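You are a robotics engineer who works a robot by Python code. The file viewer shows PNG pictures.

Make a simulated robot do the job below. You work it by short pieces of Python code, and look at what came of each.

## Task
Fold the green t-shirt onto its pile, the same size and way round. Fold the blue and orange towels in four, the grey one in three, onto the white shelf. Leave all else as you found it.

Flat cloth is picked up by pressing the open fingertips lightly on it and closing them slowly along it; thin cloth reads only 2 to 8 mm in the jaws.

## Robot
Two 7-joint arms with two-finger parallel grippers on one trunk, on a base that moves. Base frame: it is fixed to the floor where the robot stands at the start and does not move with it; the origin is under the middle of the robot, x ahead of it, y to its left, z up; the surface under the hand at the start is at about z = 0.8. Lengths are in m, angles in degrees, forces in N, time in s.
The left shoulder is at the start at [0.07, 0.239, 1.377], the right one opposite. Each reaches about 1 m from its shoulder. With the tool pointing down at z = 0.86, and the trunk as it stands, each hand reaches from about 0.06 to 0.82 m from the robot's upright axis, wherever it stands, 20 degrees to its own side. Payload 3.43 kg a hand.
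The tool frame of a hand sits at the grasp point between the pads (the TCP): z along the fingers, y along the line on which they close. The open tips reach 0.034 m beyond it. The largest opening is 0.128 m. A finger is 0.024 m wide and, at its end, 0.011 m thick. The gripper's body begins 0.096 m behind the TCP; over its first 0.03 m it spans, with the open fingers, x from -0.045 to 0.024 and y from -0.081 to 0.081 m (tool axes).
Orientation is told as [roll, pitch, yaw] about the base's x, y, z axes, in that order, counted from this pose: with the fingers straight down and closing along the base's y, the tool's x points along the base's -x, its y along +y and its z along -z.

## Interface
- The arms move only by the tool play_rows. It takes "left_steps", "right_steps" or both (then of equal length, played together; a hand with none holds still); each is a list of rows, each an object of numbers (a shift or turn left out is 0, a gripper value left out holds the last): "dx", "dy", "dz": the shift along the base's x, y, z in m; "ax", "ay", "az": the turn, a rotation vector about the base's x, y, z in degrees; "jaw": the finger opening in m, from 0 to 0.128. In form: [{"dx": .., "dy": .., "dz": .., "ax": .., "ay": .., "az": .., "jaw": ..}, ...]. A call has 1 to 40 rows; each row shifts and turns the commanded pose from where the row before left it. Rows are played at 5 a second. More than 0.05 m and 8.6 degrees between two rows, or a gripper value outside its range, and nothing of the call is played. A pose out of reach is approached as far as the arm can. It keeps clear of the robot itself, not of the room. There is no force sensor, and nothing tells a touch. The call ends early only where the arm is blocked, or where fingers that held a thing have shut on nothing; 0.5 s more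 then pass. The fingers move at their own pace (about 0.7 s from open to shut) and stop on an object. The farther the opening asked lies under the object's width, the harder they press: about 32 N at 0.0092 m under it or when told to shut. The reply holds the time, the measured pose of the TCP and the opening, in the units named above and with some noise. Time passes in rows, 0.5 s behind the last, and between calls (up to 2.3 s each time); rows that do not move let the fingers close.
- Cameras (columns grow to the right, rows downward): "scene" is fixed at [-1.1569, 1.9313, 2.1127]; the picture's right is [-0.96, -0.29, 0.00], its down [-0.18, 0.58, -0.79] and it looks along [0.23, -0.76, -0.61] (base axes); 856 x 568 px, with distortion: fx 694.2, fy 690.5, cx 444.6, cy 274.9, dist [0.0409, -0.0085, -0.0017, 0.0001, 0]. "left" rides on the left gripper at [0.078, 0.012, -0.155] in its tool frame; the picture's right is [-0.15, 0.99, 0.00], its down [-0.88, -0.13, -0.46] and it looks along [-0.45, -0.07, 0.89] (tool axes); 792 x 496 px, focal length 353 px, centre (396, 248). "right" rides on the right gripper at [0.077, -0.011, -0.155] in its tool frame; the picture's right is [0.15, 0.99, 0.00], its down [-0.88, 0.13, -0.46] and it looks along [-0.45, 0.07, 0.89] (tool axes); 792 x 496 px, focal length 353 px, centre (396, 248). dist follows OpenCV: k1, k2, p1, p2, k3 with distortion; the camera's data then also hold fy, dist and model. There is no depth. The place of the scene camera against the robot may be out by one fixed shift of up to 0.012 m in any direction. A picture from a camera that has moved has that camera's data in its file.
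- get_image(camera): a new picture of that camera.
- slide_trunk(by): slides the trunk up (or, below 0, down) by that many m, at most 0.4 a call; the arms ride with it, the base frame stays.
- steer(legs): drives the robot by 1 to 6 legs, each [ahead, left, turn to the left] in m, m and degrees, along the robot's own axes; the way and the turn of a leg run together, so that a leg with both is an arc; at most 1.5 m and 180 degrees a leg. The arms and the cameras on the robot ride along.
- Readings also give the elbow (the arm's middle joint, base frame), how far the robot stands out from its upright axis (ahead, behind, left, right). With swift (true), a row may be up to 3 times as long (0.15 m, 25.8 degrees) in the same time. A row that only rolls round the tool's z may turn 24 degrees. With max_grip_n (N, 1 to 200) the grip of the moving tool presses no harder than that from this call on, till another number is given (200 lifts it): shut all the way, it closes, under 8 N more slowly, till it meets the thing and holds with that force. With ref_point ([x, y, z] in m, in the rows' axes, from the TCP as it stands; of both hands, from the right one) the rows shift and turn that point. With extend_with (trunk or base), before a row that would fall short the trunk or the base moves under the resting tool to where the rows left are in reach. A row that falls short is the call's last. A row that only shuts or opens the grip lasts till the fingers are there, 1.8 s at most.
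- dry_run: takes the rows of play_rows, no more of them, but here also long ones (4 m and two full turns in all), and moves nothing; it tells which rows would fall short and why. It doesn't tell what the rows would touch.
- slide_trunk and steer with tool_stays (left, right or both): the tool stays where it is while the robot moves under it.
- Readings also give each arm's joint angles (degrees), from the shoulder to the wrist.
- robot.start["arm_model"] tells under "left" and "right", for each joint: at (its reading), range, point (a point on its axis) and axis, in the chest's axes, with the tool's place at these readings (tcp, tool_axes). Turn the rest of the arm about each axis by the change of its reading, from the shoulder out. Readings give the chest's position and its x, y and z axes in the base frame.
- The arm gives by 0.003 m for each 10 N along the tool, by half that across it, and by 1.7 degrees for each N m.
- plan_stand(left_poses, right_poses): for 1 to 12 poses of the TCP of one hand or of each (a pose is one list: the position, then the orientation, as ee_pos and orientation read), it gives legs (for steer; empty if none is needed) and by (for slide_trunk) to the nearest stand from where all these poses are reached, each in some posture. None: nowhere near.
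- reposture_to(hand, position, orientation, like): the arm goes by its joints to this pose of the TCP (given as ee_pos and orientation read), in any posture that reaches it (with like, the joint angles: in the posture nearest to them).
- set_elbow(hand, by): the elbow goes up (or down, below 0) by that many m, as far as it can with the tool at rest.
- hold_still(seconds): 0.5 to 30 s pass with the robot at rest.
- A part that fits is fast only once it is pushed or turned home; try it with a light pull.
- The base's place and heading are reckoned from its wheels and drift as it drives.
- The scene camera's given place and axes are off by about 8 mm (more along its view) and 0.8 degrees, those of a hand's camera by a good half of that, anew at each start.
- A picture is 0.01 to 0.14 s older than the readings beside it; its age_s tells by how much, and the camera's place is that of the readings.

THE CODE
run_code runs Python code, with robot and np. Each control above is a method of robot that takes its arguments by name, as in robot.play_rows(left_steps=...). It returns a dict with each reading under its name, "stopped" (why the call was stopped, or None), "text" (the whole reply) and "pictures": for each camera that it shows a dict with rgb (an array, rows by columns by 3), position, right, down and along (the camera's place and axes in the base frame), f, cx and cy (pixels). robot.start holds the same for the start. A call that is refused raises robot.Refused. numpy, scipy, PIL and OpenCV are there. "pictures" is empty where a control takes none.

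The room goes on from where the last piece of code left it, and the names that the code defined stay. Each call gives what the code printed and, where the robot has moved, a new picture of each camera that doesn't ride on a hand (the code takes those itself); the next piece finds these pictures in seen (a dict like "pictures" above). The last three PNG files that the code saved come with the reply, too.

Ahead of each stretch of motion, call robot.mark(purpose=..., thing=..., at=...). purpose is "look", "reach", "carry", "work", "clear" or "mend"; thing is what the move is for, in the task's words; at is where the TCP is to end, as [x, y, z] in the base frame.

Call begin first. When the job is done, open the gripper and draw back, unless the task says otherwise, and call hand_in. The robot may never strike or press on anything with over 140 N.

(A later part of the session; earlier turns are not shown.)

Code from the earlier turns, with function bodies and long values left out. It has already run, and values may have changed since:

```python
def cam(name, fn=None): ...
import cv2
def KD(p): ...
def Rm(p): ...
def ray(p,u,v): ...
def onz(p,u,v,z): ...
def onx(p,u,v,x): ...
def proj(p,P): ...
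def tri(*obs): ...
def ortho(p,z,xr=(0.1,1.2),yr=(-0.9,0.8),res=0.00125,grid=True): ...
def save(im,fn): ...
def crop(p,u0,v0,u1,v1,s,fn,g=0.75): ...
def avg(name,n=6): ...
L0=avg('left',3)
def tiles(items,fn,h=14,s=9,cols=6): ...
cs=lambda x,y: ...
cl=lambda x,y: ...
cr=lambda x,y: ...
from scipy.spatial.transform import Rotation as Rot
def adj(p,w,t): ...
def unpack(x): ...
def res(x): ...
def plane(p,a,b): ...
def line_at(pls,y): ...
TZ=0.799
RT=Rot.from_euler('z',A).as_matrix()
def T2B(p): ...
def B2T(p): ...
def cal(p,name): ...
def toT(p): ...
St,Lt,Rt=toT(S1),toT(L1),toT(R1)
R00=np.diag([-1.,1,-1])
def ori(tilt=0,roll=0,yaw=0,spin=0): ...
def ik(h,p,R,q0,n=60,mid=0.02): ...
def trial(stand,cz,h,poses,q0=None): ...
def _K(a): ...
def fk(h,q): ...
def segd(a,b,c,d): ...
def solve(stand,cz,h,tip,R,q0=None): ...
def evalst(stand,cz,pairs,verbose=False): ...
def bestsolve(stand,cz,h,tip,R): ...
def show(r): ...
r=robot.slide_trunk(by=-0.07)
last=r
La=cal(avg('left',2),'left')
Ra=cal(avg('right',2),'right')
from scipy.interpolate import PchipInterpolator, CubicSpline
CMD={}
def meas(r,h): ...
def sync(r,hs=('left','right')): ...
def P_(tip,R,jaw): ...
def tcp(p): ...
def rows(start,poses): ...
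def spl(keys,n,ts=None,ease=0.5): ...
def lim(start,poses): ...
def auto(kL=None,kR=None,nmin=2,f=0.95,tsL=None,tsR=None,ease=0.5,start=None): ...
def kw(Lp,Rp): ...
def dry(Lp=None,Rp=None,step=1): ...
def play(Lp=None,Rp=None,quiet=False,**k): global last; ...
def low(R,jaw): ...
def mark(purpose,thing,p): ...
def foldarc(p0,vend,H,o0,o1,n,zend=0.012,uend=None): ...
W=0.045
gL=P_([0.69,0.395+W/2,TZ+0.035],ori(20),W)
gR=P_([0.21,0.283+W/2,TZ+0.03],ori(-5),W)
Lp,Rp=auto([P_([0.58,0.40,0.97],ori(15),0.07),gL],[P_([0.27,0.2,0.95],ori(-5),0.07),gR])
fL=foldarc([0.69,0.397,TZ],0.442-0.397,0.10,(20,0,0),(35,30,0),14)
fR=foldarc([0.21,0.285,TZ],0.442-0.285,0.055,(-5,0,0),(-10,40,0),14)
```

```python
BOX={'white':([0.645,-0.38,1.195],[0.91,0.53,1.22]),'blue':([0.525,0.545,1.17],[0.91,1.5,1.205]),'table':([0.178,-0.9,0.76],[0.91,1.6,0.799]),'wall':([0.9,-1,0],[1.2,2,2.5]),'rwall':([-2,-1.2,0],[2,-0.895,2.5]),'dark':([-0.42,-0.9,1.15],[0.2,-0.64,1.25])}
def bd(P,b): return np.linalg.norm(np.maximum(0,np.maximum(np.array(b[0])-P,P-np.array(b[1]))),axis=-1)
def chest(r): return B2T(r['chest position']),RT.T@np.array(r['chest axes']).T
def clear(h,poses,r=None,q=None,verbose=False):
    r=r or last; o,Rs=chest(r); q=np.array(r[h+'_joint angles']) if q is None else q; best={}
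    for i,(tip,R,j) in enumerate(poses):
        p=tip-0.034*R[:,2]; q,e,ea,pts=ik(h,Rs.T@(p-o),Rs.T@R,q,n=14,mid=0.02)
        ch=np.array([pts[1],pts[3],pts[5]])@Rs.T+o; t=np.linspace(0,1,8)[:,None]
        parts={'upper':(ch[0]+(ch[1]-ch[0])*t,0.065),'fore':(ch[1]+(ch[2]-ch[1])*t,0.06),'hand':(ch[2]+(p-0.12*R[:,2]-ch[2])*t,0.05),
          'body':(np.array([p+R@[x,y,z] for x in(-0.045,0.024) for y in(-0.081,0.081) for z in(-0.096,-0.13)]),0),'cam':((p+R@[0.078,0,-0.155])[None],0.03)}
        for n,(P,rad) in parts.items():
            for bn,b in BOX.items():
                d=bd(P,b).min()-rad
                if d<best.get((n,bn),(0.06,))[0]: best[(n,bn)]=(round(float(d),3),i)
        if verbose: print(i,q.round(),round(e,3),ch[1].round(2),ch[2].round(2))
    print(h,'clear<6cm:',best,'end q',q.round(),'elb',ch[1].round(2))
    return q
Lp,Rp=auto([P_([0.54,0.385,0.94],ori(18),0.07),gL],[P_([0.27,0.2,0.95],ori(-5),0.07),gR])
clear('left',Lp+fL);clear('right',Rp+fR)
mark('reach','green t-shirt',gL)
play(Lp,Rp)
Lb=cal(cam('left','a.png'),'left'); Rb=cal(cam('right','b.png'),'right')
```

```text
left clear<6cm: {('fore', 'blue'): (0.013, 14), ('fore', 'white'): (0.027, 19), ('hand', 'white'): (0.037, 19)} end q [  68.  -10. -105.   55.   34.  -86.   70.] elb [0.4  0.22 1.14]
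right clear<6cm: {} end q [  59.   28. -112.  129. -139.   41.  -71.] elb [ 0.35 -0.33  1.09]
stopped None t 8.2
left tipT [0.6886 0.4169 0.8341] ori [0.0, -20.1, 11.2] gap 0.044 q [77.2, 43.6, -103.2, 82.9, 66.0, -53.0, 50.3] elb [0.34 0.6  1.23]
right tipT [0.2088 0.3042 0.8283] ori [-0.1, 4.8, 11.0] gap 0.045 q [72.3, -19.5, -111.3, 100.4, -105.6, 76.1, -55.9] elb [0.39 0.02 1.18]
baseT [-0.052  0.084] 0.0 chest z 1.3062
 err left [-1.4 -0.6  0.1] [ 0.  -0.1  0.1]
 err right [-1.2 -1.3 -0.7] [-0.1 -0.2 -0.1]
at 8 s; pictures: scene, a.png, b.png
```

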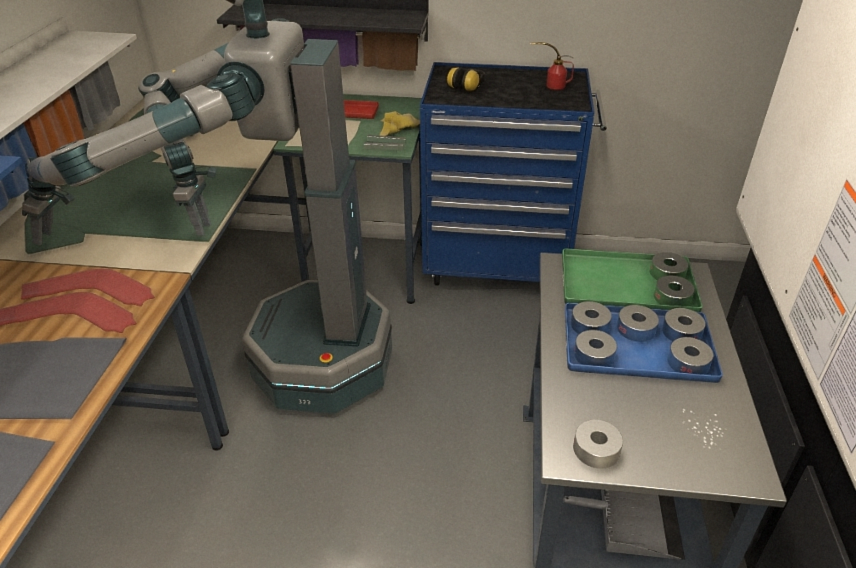

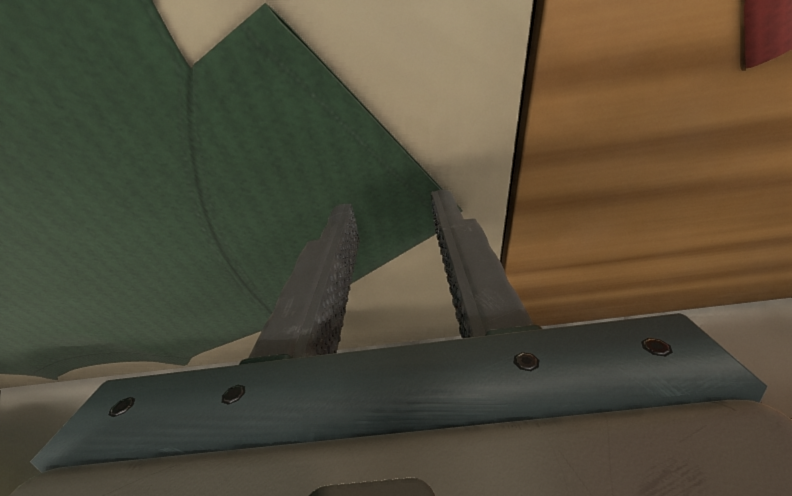

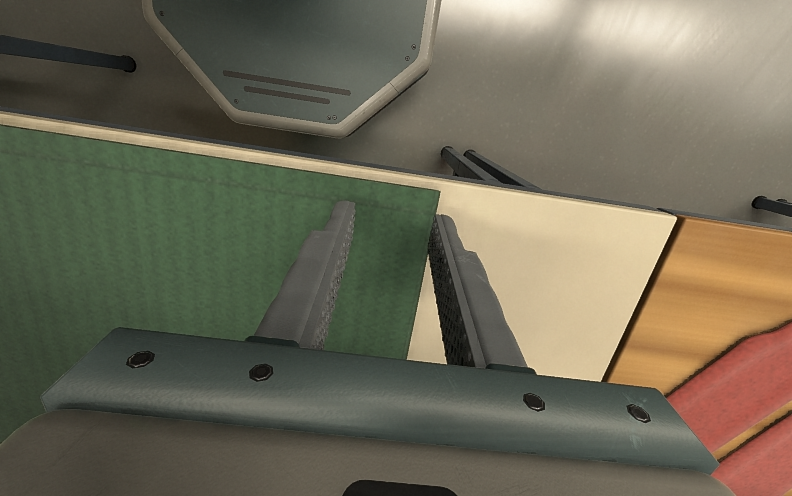

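```python
Lbt,Rbt,Lat,Rat=map(toT,(Lb,Rb,La,Ra))
print('cuff low',tri((Lbt,266,3),(Lat,427,204)),tri((Lbt,266,3),(Rt,756.1,184.7)))
print('armpit',tri((Lbt,191,66),(Lat,400,217)),tri((Lbt,191,66),(Rt,724.3,196.5)))
print('on z',onz(Lbt,266,3,0.8).round(4),onz(Lbt,191,66,0.8).round(4))
print('hem corner',onz(Rbt,440,191,0.8).round(4),'side',onz(Rbt,408,358,0.8).round(4),'hem',onz(Rbt,0,124,0.8).round(4),'table edge',onz(Rbt,440,180,0.799).round(4),onz(Rbt,677,216,0.799).round(4))
def drawtips(p,h,fn,s=2):
    tip,R,j=meas(last,h); im=cv2.resize(p['rgb'],None,fx=s,fy=s,interpolation=cv2.INTER_CUBIC); im=(255*(im/255.)**0.7).astype(np.uint8)
    for sy in(-1,1):
        c=np.array([tip+R@[x,sy*(j/2+y),0] for x,y in((-.012,0),(.012,0),(.012,.011),(-.012,.011))])
        cv2.polylines(im,[((proj(p,c)+.5)*s-.5).astype(np.int32)],True,(255,0,0),1)
        c[:,2]=0.8; cv2.polylines(im,[((proj(p,c)+.5)*s-.5).astype(np.int32)],True,(255,255,0),1)
    save(im[60*s:330*s,220*s:580*s],fn)
drawtips(Lbt,'left','a.png',3);drawtips(Rbt,'right','b.png',3)
```

```text
cuff low (array([0.5836, 0.3811, 0.8108]), [0.001, 0.001]) (array([0.5849, 0.3782, 0.8019]), [0.0011, 0.0011])
armpit (array([0.605 , 0.332 , 0.7994]), [0.0007, 0.0007]) (array([0.6049, 0.3321, 0.8   ]), [0.0007, 0.0007])
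on z [0.5864 0.3775 0.8   ] [0.6056 0.332  0.8   ]
hem corner [0.1907 0.3307 0.8   ] side [0.3242 0.3319 0.8   ] hem [0.1897 0.0657 0.8   ] table edge [0.1839 0.3295 0.799 ] [0.1841 0.4909 0.799 ]
at 8 s; pictures: a.png, b.png
```

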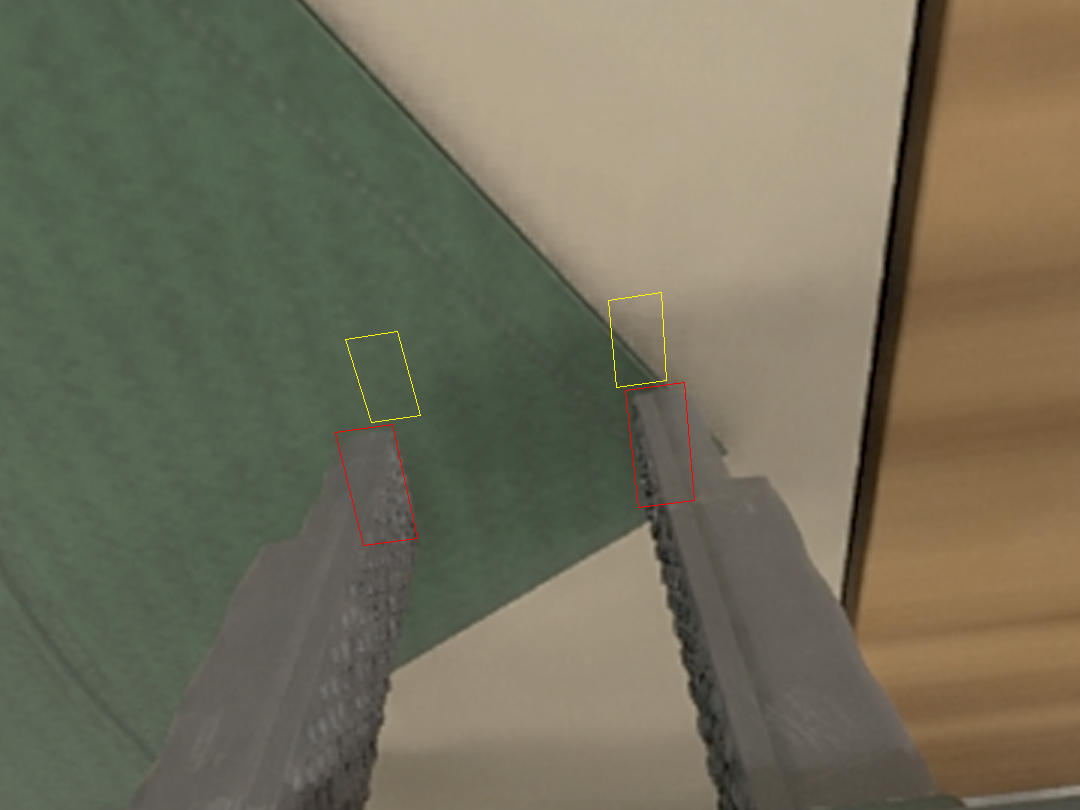

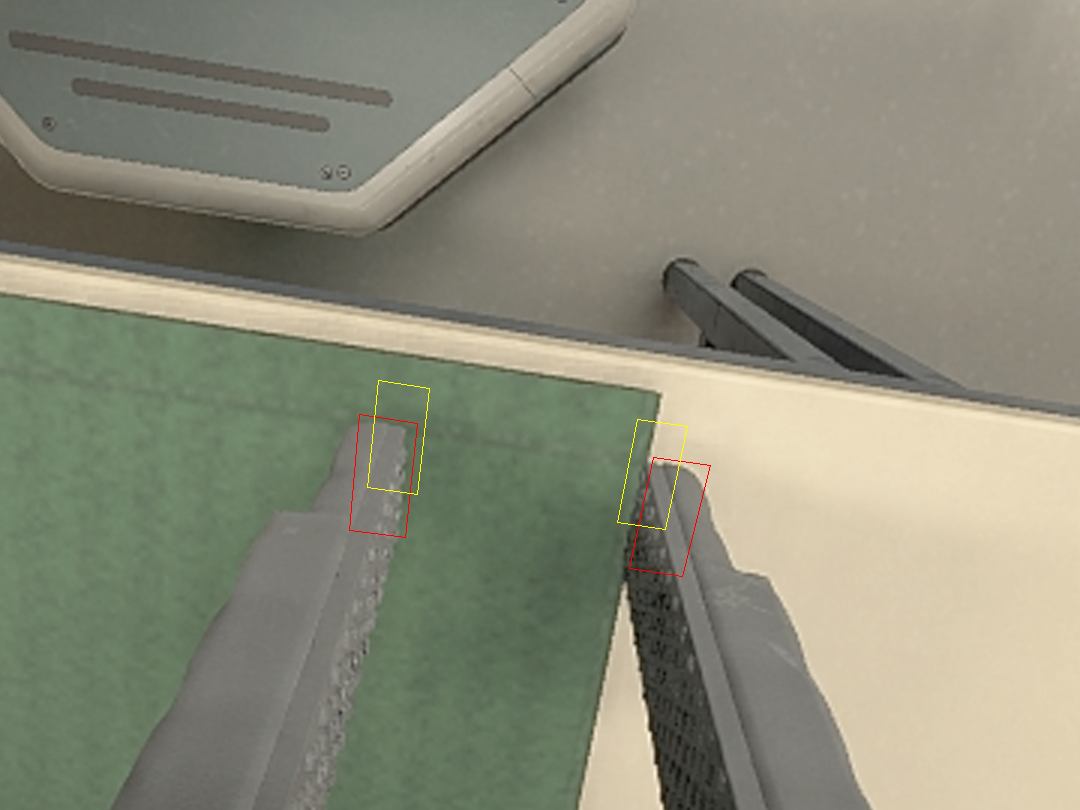

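```python
zp=0.797
dL=P_([0.692,0.395+W/2,zp+low(ori(20),W)],ori(20),W); dR=P_([0.212,0.283+W/2,zp+low(ori(-5),W)],ori(-5),W)
mark('reach','green t-shirt',dL)
play(*auto([dL],[dR],nmin=4,ease=0.8))
def both(s=1.5,g=0.7,fn='a.png'):
    l=toT(cal(cam('left'),'left')); r=toT(cal(cam('right'),'right'))
    im=np.hstack([l['rgb'],r['rgb']]); save((255*(im/255.)**g).astype(np.uint8),fn); return l,r
Lc,Rc=both()
```

```text
stopped None t 9.4
left tipT [0.6908 0.4163 0.8068] ori [-0.1, -20.3, 11.2] gap 0.0438 q [74.5, 42.1, -103.2, 79.4, 65.2, -50.3, 49.7] elb [0.34 0.59 1.21]
right tipT [0.2106 0.3042 0.8028] ori [-0.3, 4.6, 11.1] gap 0.0448 q [67.4, -18.5, -111.2, 97.5, -109.3, 78.0, -58.6] elb [0.38 0.01 1.14]
baseT [-0.052  0.084] 0.0 chest z 1.3064
 err left [-1.2 -1.2  5.7] [-0.1 -0.3  0.1]
 err right [-1.4 -1.3  4.8] [-0.3 -0.4  0. ]
at 9 s; pictures: scene, a.png
```

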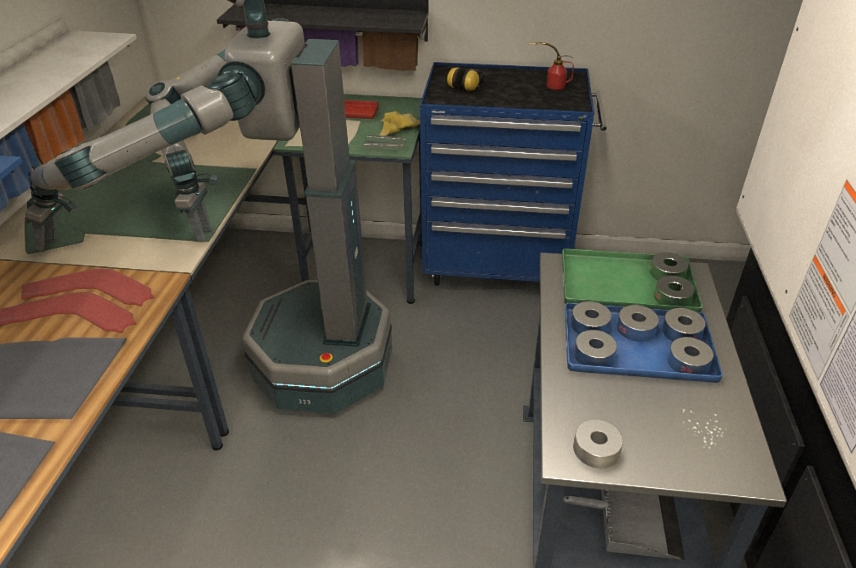

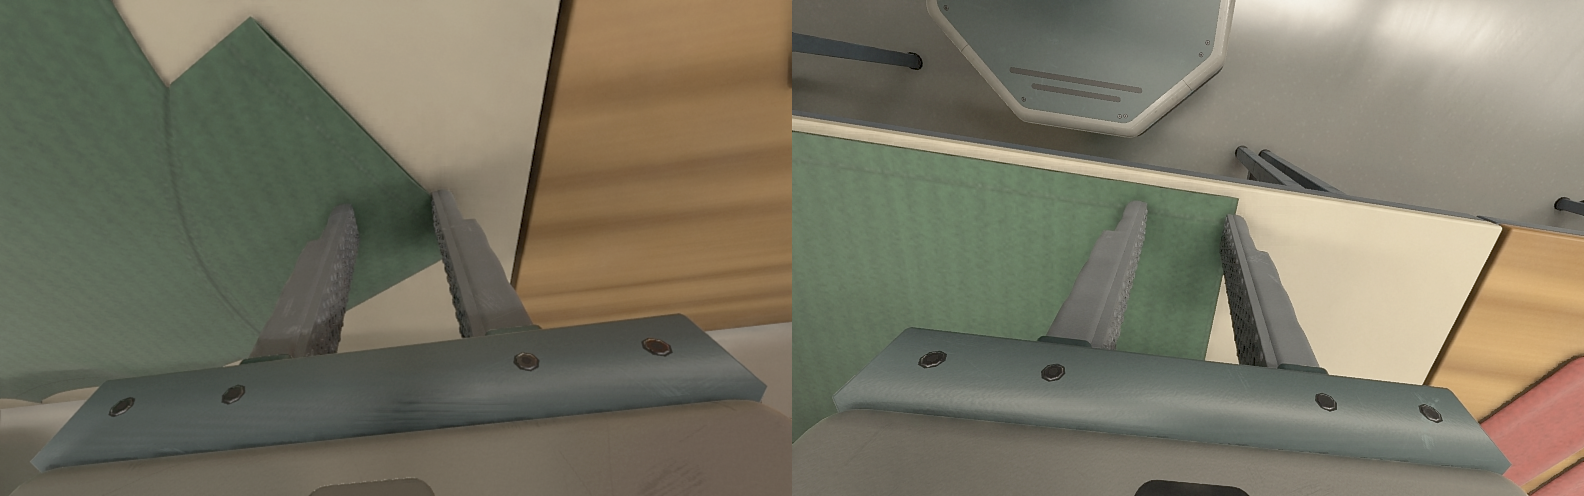

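```python
def pinch(p,sh,n=6,dz=0.0,j1=0.0):
    "close from pose p while the tip centre shifts by sh"
    out=[];w=p[2]
    for i in range(1,n+1):
        s=i/n; j=w*(1-s)+j1*s
        out.append(P_(p[0]+np.array(sh)*s+[0,0,dz],p[1],j))
    return out+[out[-1]]
mark('work','green t-shirt',P_(dL[0]+[0,-0.02,0.003],dL[1],0))
play(pinch(dL,[0,-0.02,0],dz=0.003),pinch(dR,[0,-0.02,0],dz=0.003))
Lc,Rc=both()
crop(Lc,250,100,550,330,4,'b.png');crop(Rc,250,100,550,330,4,'c.png')
```

```text
stopped None t 11.1
left tipT [0.6909 0.3971 0.8069] ori [-0.1, -20.3, 11.3] gap 0.0032 q [74.4, 40.7, -102.8, 80.4, 63.6, -51.7, 52.4] elb [0.35 0.58 1.21]
right tipT [0.2108 0.2859 0.8032] ori [-0.1, 4.8, 11.2] gap 0.0044 q [67.9, -16.1, -111.5, 101.2, -110.1, 77.8, -57.3] elb [ 0.39 -0.01  1.14]
baseT [-0.052  0.084] 0.0 chest z 1.3059
 err left [-1.1 -0.4  2.8] [-0.1 -0.3  0.2]
 err right [-1.2  0.4  2.2] [-0.1 -0.2  0.1]
at 11 s; pictures: scene, a.png, b.png, c.png
```

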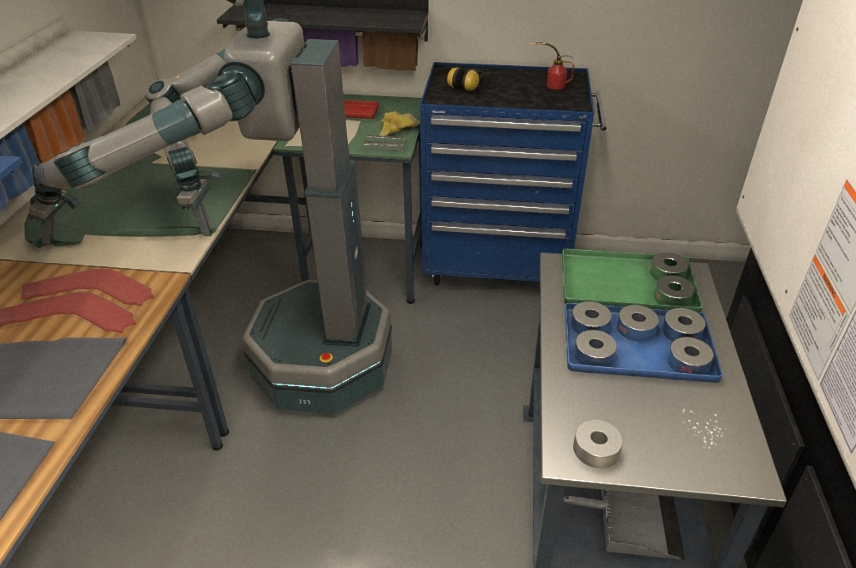

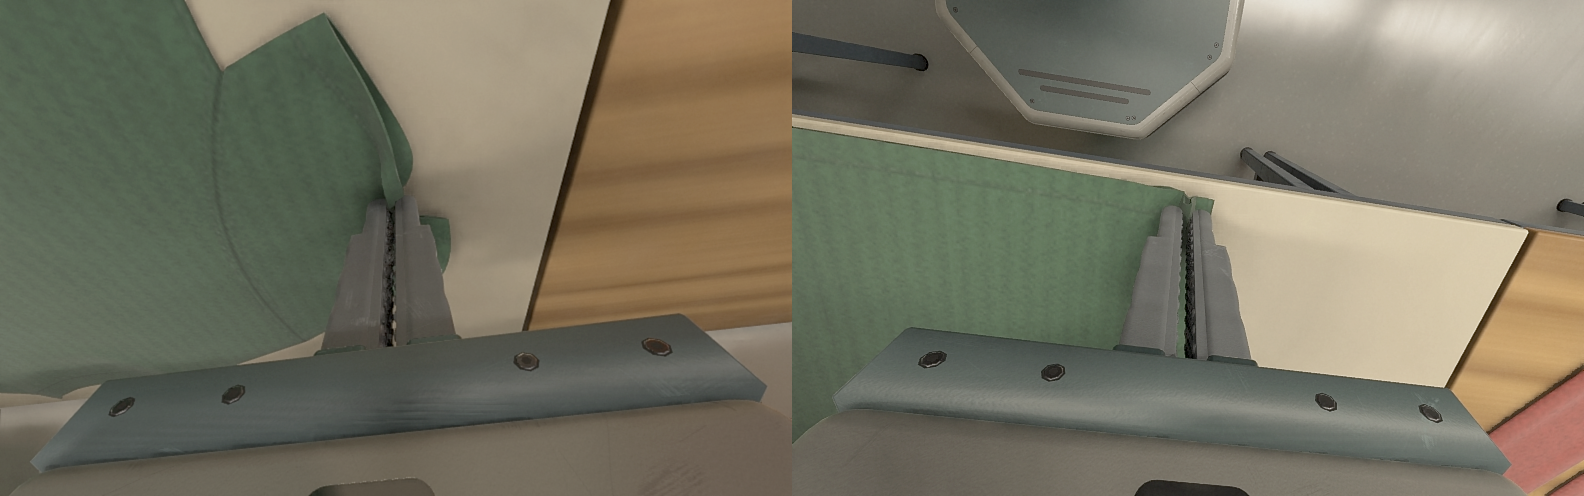

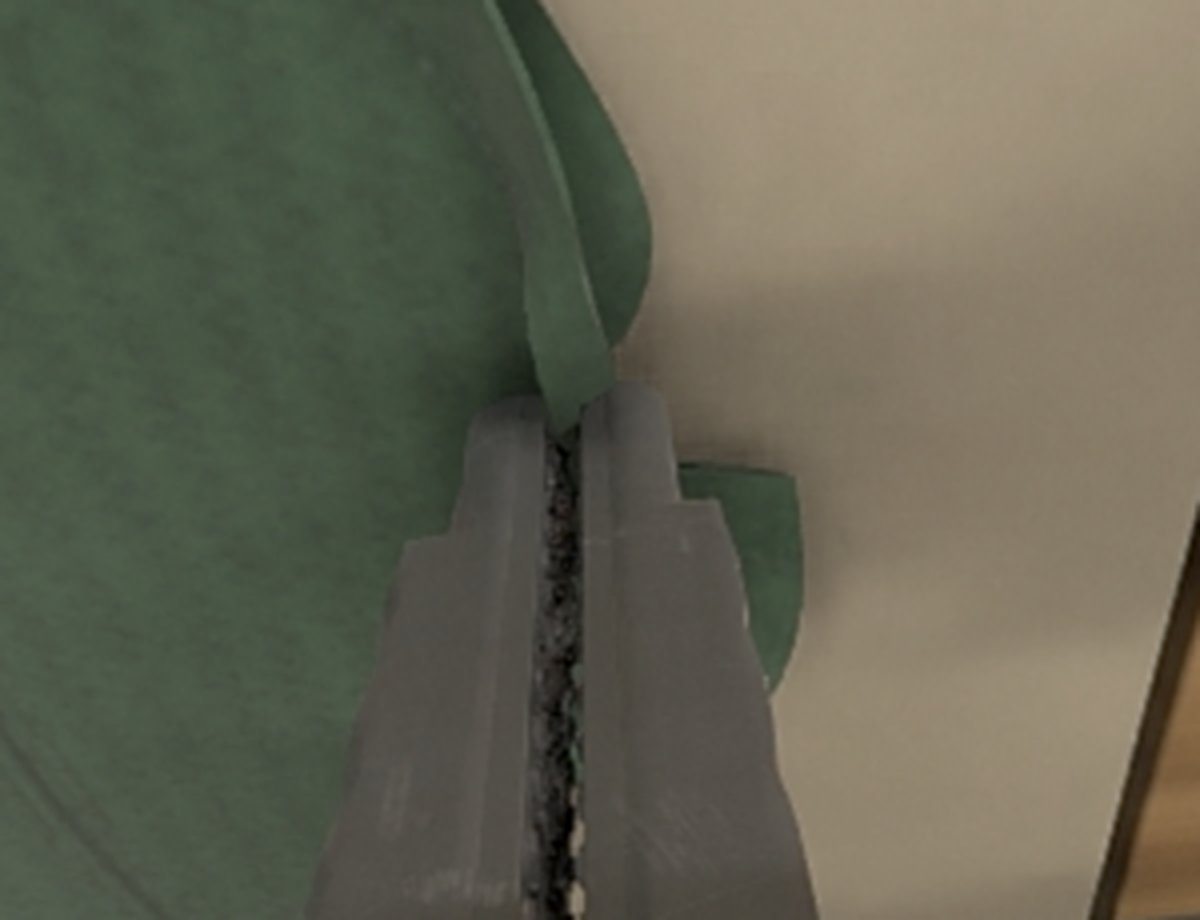

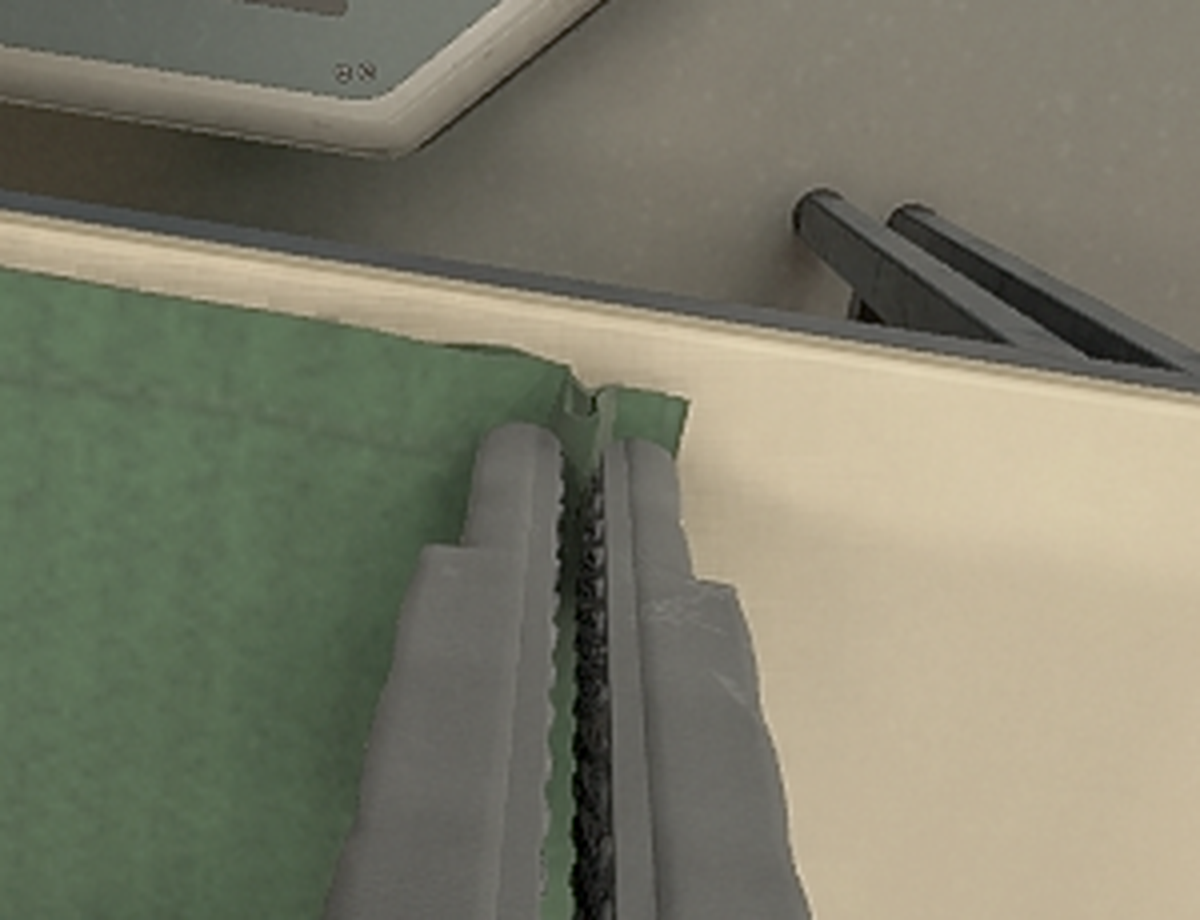

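```python
TZ=0.80
BOX['table'][1][2]=0.8; BOX['table'][0][0]=0.183
VC=0.083; HW=0.138
fL=foldarc(CMD['left'][0]+[0,0,0.003],2*(VC+HW)-0.395,0.09,(20,0,0),(35,30,0),17,uend=0.688); fR=foldarc(CMD['right'][0]+[0,0,0.003],2*(VC+HW)-0.283,0.05,(-5,0,0),(-10,40,0),17,zend=0.008)
print(lim(CMD['left'],fL),lim(CMD['right'],fR)); clear('left',fL);clear('right',fR)
r=dry(fL,fR)
if 'every row' in r['text']:
    mark('work','green t-shirt',fL[-1]); play(fL,fR)
    Lc,Rc=both(); crop(avg('scene',4),0,90,300,290,4.5,'b.png')
```

```text
(np.float64(0.8072435592983965), np.float64(0.4312986662364938)) (np.float64(0.3285932190966405), np.float64(0.5183689894770274))
left clear<6cm: {('fore', 'blue'): (0.024, 0), ('fore', 'white'): (0.027, 5), ('hand', 'white'): (0.037, 5)} end q [  69.  -10. -106.   55.   36.  -86.   71.] elb [0.4  0.22 1.15]
right clear<6cm: {('body', 'table'): (0.057, 16)} end q [  55.   30. -107.  128. -136.   44.  -78.] elb [ 0.33 -0.34  1.07]
every row is in reach
stopped None t 15.8
left tipT [0.6861 0.0462 0.8235] ori [35.3, -29.6, -8.2] gap 0.0032 q [72.5, -10.6, -113.8, 58.1, 43.0, -84.0, 76.2] elb [0.41 0.22 1.17]
right tipT [0.2106 0.1577 0.8168] ori [40.5, 7.9, 17.4] gap 0.0042 q [58.8, 27.9, -112.6, 129.2, -140.4, 41.2, -70.4] elb [ 0.35 -0.33  1.09]
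baseT [-0.052  0.084] -0.1 chest z 1.3056
 err left [-1.9 -0.8  0. ] [0.2 0.1 0.1]
 err right [-1.4 -1.3  0.1] [ 0.   0.3 -0.2]
at 16 s; pictures: scene, a.png, b.png
```

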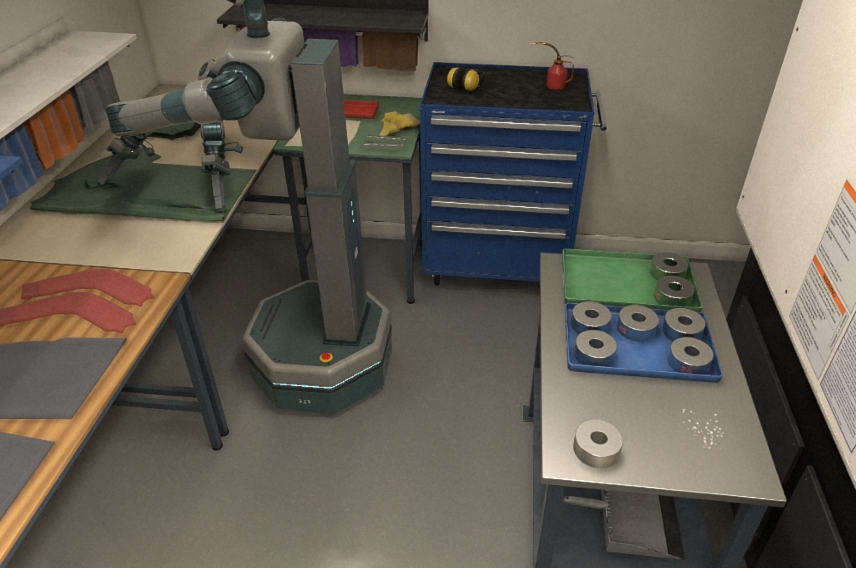

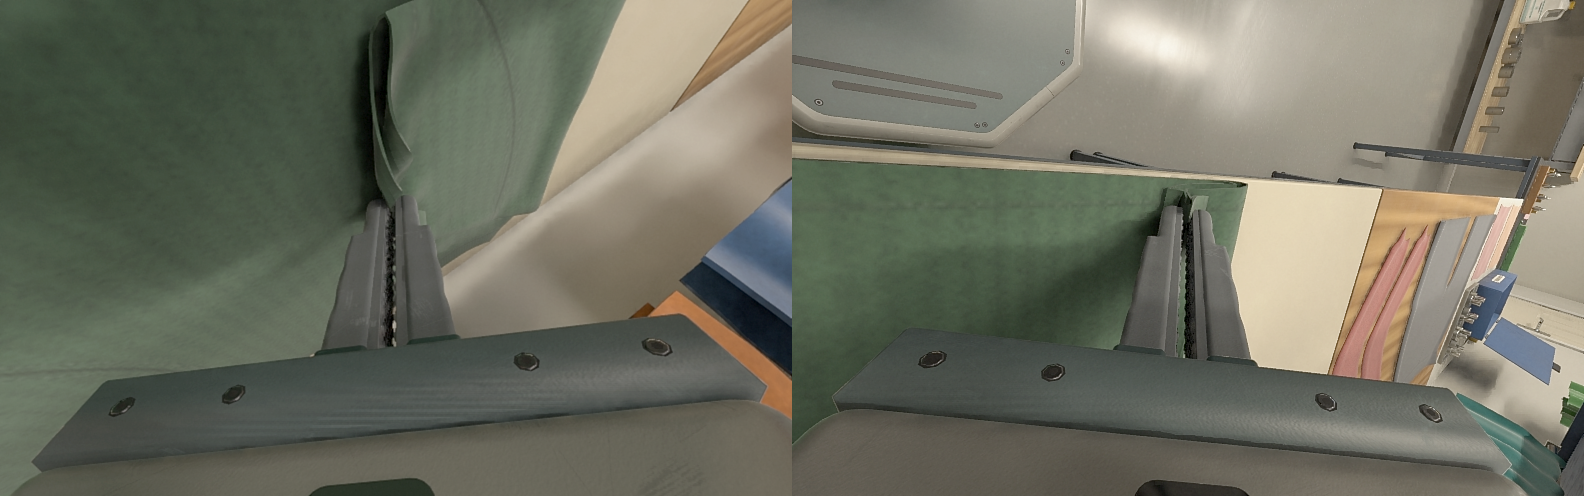

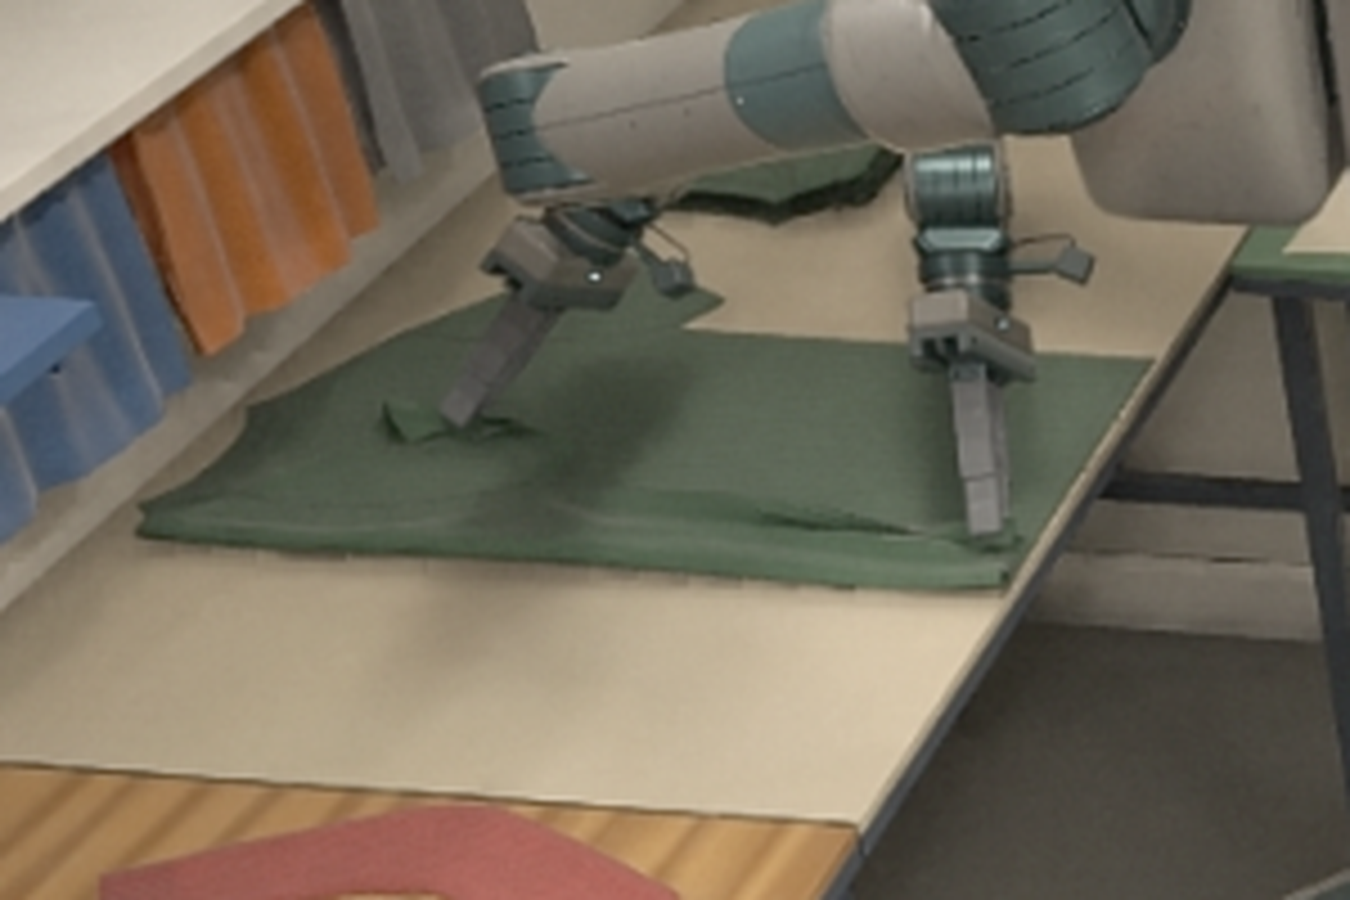

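```python
def scene(n=4): return toT(cal(avg('scene',n),'scene'))
Sc=scene()
print('L cam fold edge',[onz(Lc,*uv,0.806).round(3) for uv in [(626,0),(590,85),(560,150),(540,205)]])
print('R cam fold edge',[onz(Rc,*uv,0.806).round(3) for uv in [(1247-792,186),(1240-792,230),(1233-792,262)]])
save(ortho(Sc,0.803,(0.1,1.0),(-0.4,0.5),0.001),'a.png');save(ortho(Lc,0.806,(0.3,1.0),(-0.2,0.4),0.001),'b.png');save(ortho(Rc,0.806,(0.1,0.5),(0,0.4),0.0005),'c.png')
```

```text
L cam fold edge [array([0.655, 0.241, 0.806]), array([0.716, 0.241, 0.806]), array([0.784, 0.237, 0.806]), array([0.881, 0.243, 0.806])]
R cam fold edge [array([0.188, 0.219, 0.806]), array([0.22 , 0.22 , 0.806]), array([0.245, 0.219, 0.806])]
at 16 s; pictures: a.png, b.png, c.png
```

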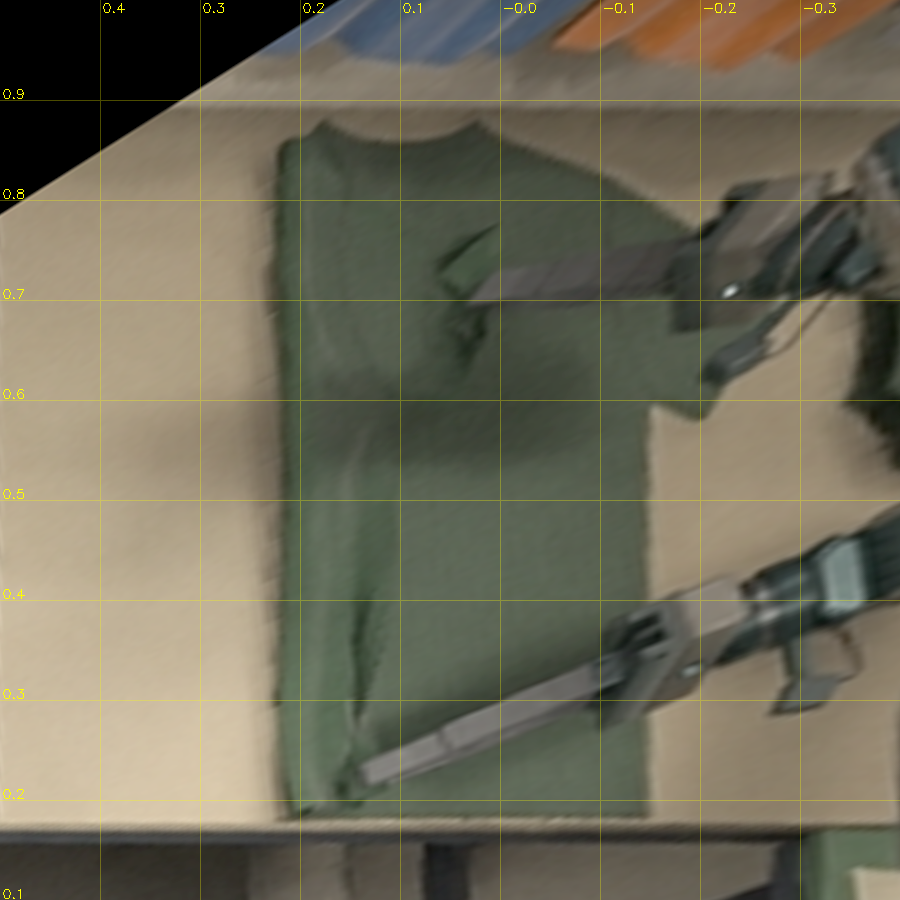

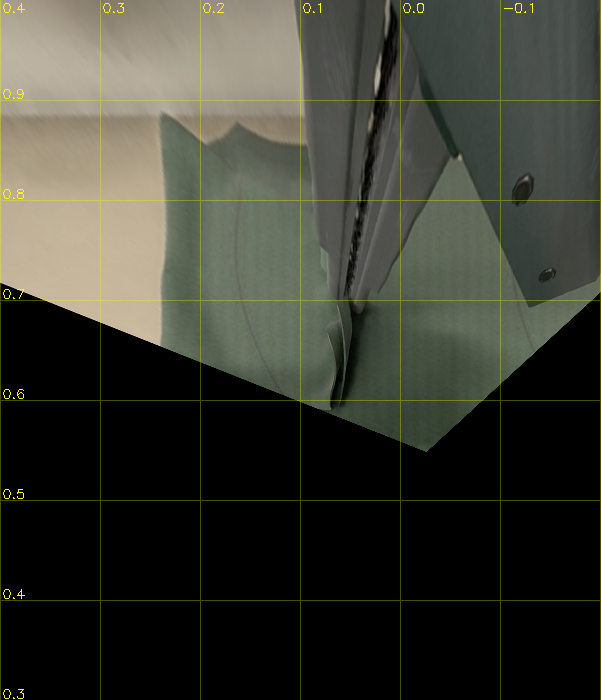

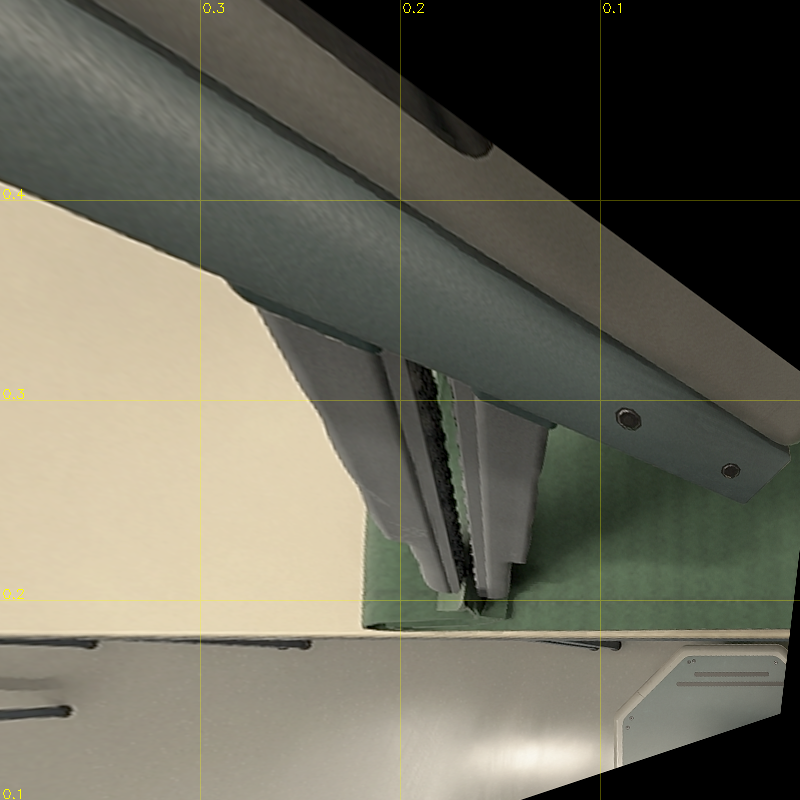

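```python
a=CMD['left'];b=CMD['right']
relL=[P_(a[0]+[0,0,0.002],a[1],0.014),P_(a[0]+[0,-0.002,0.004],a[1],0.028),P_(a[0]+[0,-0.008,0.006],a[1],0.03)]
relR=[P_(b[0]+[0,0,0.002],b[1],0.014),P_(b[0]+[0,-0.002,0.005],b[1],0.026),P_(b[0]+[0,-0.008,0.007],b[1],0.026)]
st={'left':relL[-1],'right':relR[-1]}
Lp,Rp=auto([P_(a[0]+[-0.005,-0.045,0.015],ori(35,22),0.03),P_([0.62,0.0,0.90],ori(28,10),W),P_([0.52,0.10,0.95],ori(15,0),W)],
           [P_(b[0]+[0,-0.045,0.014],ori(-10,38),0.026),P_([0.24,0.03,0.88],ori(-5,22),W),P_([0.34,-0.15,0.94],ori(5,5),W)],start=st,tsL=[0,1,2,3.5],tsR=[0,1,2,3.5],nmin=10)
Lp=relL+Lp;Rp=relR+Rp
clear('left',Lp);clear('right',Rp)
r=dry(Lp,Rp)
if 'every row' in r['text']:
    mark('clear','green t-shirt',Lp[-1]); play(Lp,Rp)
    Lc,Rc=both(); Sc=scene(); crop(Sc,0,90,300,290,4.5,'b.png'); save(ortho(Lc,0.803,(0.1,1.0),(-0.4,0.5),0.001),'c.png')
```

```text
left clear<6cm: {} end q [ 74.  20. -86. 111.  61. -94.  89.] elb [0.42 0.44 1.2 ]
right clear<6cm: {('body', 'table'): (0.059, 0)} end q [  85.   58. -106.  142. -113.   75.  -91.] elb [ 0.27 -0.5   1.27]
right hand would fall short: row 10, 11, 12 (row 10: joint 4 at its end (1 is at the shoulder); short by 0.031 m and 4.0 degrees; another posture of the arm reaches the last pose; with extend_with the robot looks for a place from which the rows are in reach)
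at 16 s; pictures: scene
```

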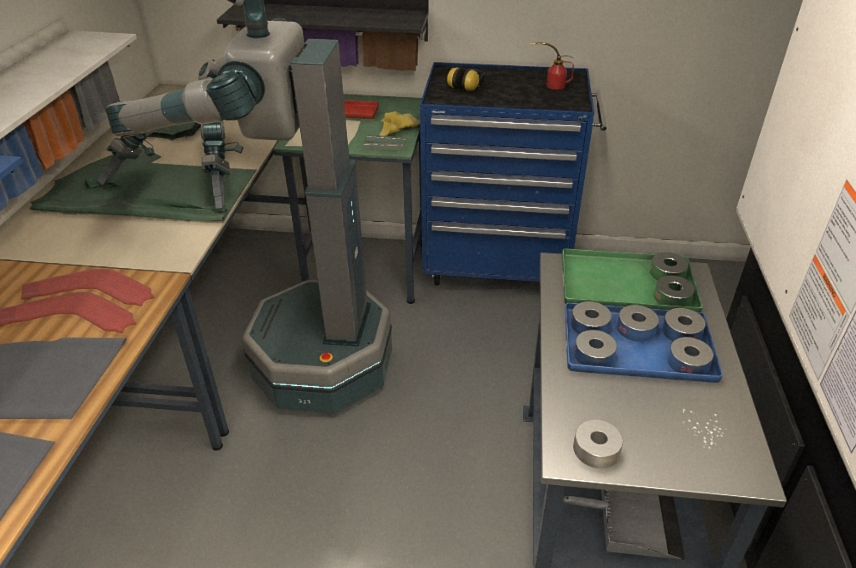

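```python
Lp,Rp=auto([P_(a[0]+[-0.005,-0.045,0.015],ori(35,22),0.03),P_([0.62,0.04,0.90],ori(25,5),W),P_([0.48,0.12,0.95],ori(10,0),W)],
           [P_(b[0]+[0.003,-0.045,0.014],ori(-12,33),0.026),P_([0.28,0.01,0.87],ori(-10,15),W),P_([0.44,-0.18,0.93],ori(5,0),W)],start=st,tsL=[0,1,2,3.5],tsR=[0,1,2,3.5],nmin=10)
Lp=relL+Lp;Rp=relR+Rp
clear('left',Lp);clear('right',Rp)
r=dry(Lp,Rp)
if 'every row' in r['text']:
    mark('clear','green t-shirt',Lp[-1]); play(Lp,Rp)
    Lc,Rc=both(); Sc=scene(); crop(Sc,0,90,300,290,4.5,'b.png'); save(np.hstack([ortho(Lc,0.803,(0.1,1.0),(-0.4,0.4),0.001),ortho(Rc,0.803,(0.1,1.0),(-0.4,0.4),0.001)]),'c.png')
```

```text
left clear<6cm: {} end q [ 74.  23. -85. 115.  66. -95.  91.] elb [0.41 0.46 1.2 ]
right clear<6cm: {('body', 'table'): (0.059, 0)} end q [  89.   53. -108.  126. -107.   74. -104.] elb [ 0.3  -0.48  1.29]
every row is in reach
stopped None t 19.8
left tipT [0.4782 0.1192 0.9503] ori [0.3, -10.0, 11.0] gap 0.0452 q [80.7, 22.4, -93.5, 116.4, 69.0, -88.6, 94.7] elb [0.42 0.46 1.24]
right tipT [ 0.4392 -0.1819  0.9288] ori [0.0, -5.0, 11.3] gap 0.0454 q [99.8, 51.0, -122.5, 127.1, -106.0, 65.4, -101.4] elb [ 0.31 -0.47  1.34]
baseT [-0.052  0.084] 0.0 chest z 1.3069
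 err left [-1.8 -0.8  0.3] [ 0.3 -0.  -0. ]
 err right [-0.8 -1.9 -1.2] [0.  0.  0.2]
at 20 s; pictures: scene, a.png, b.png, c.png
```

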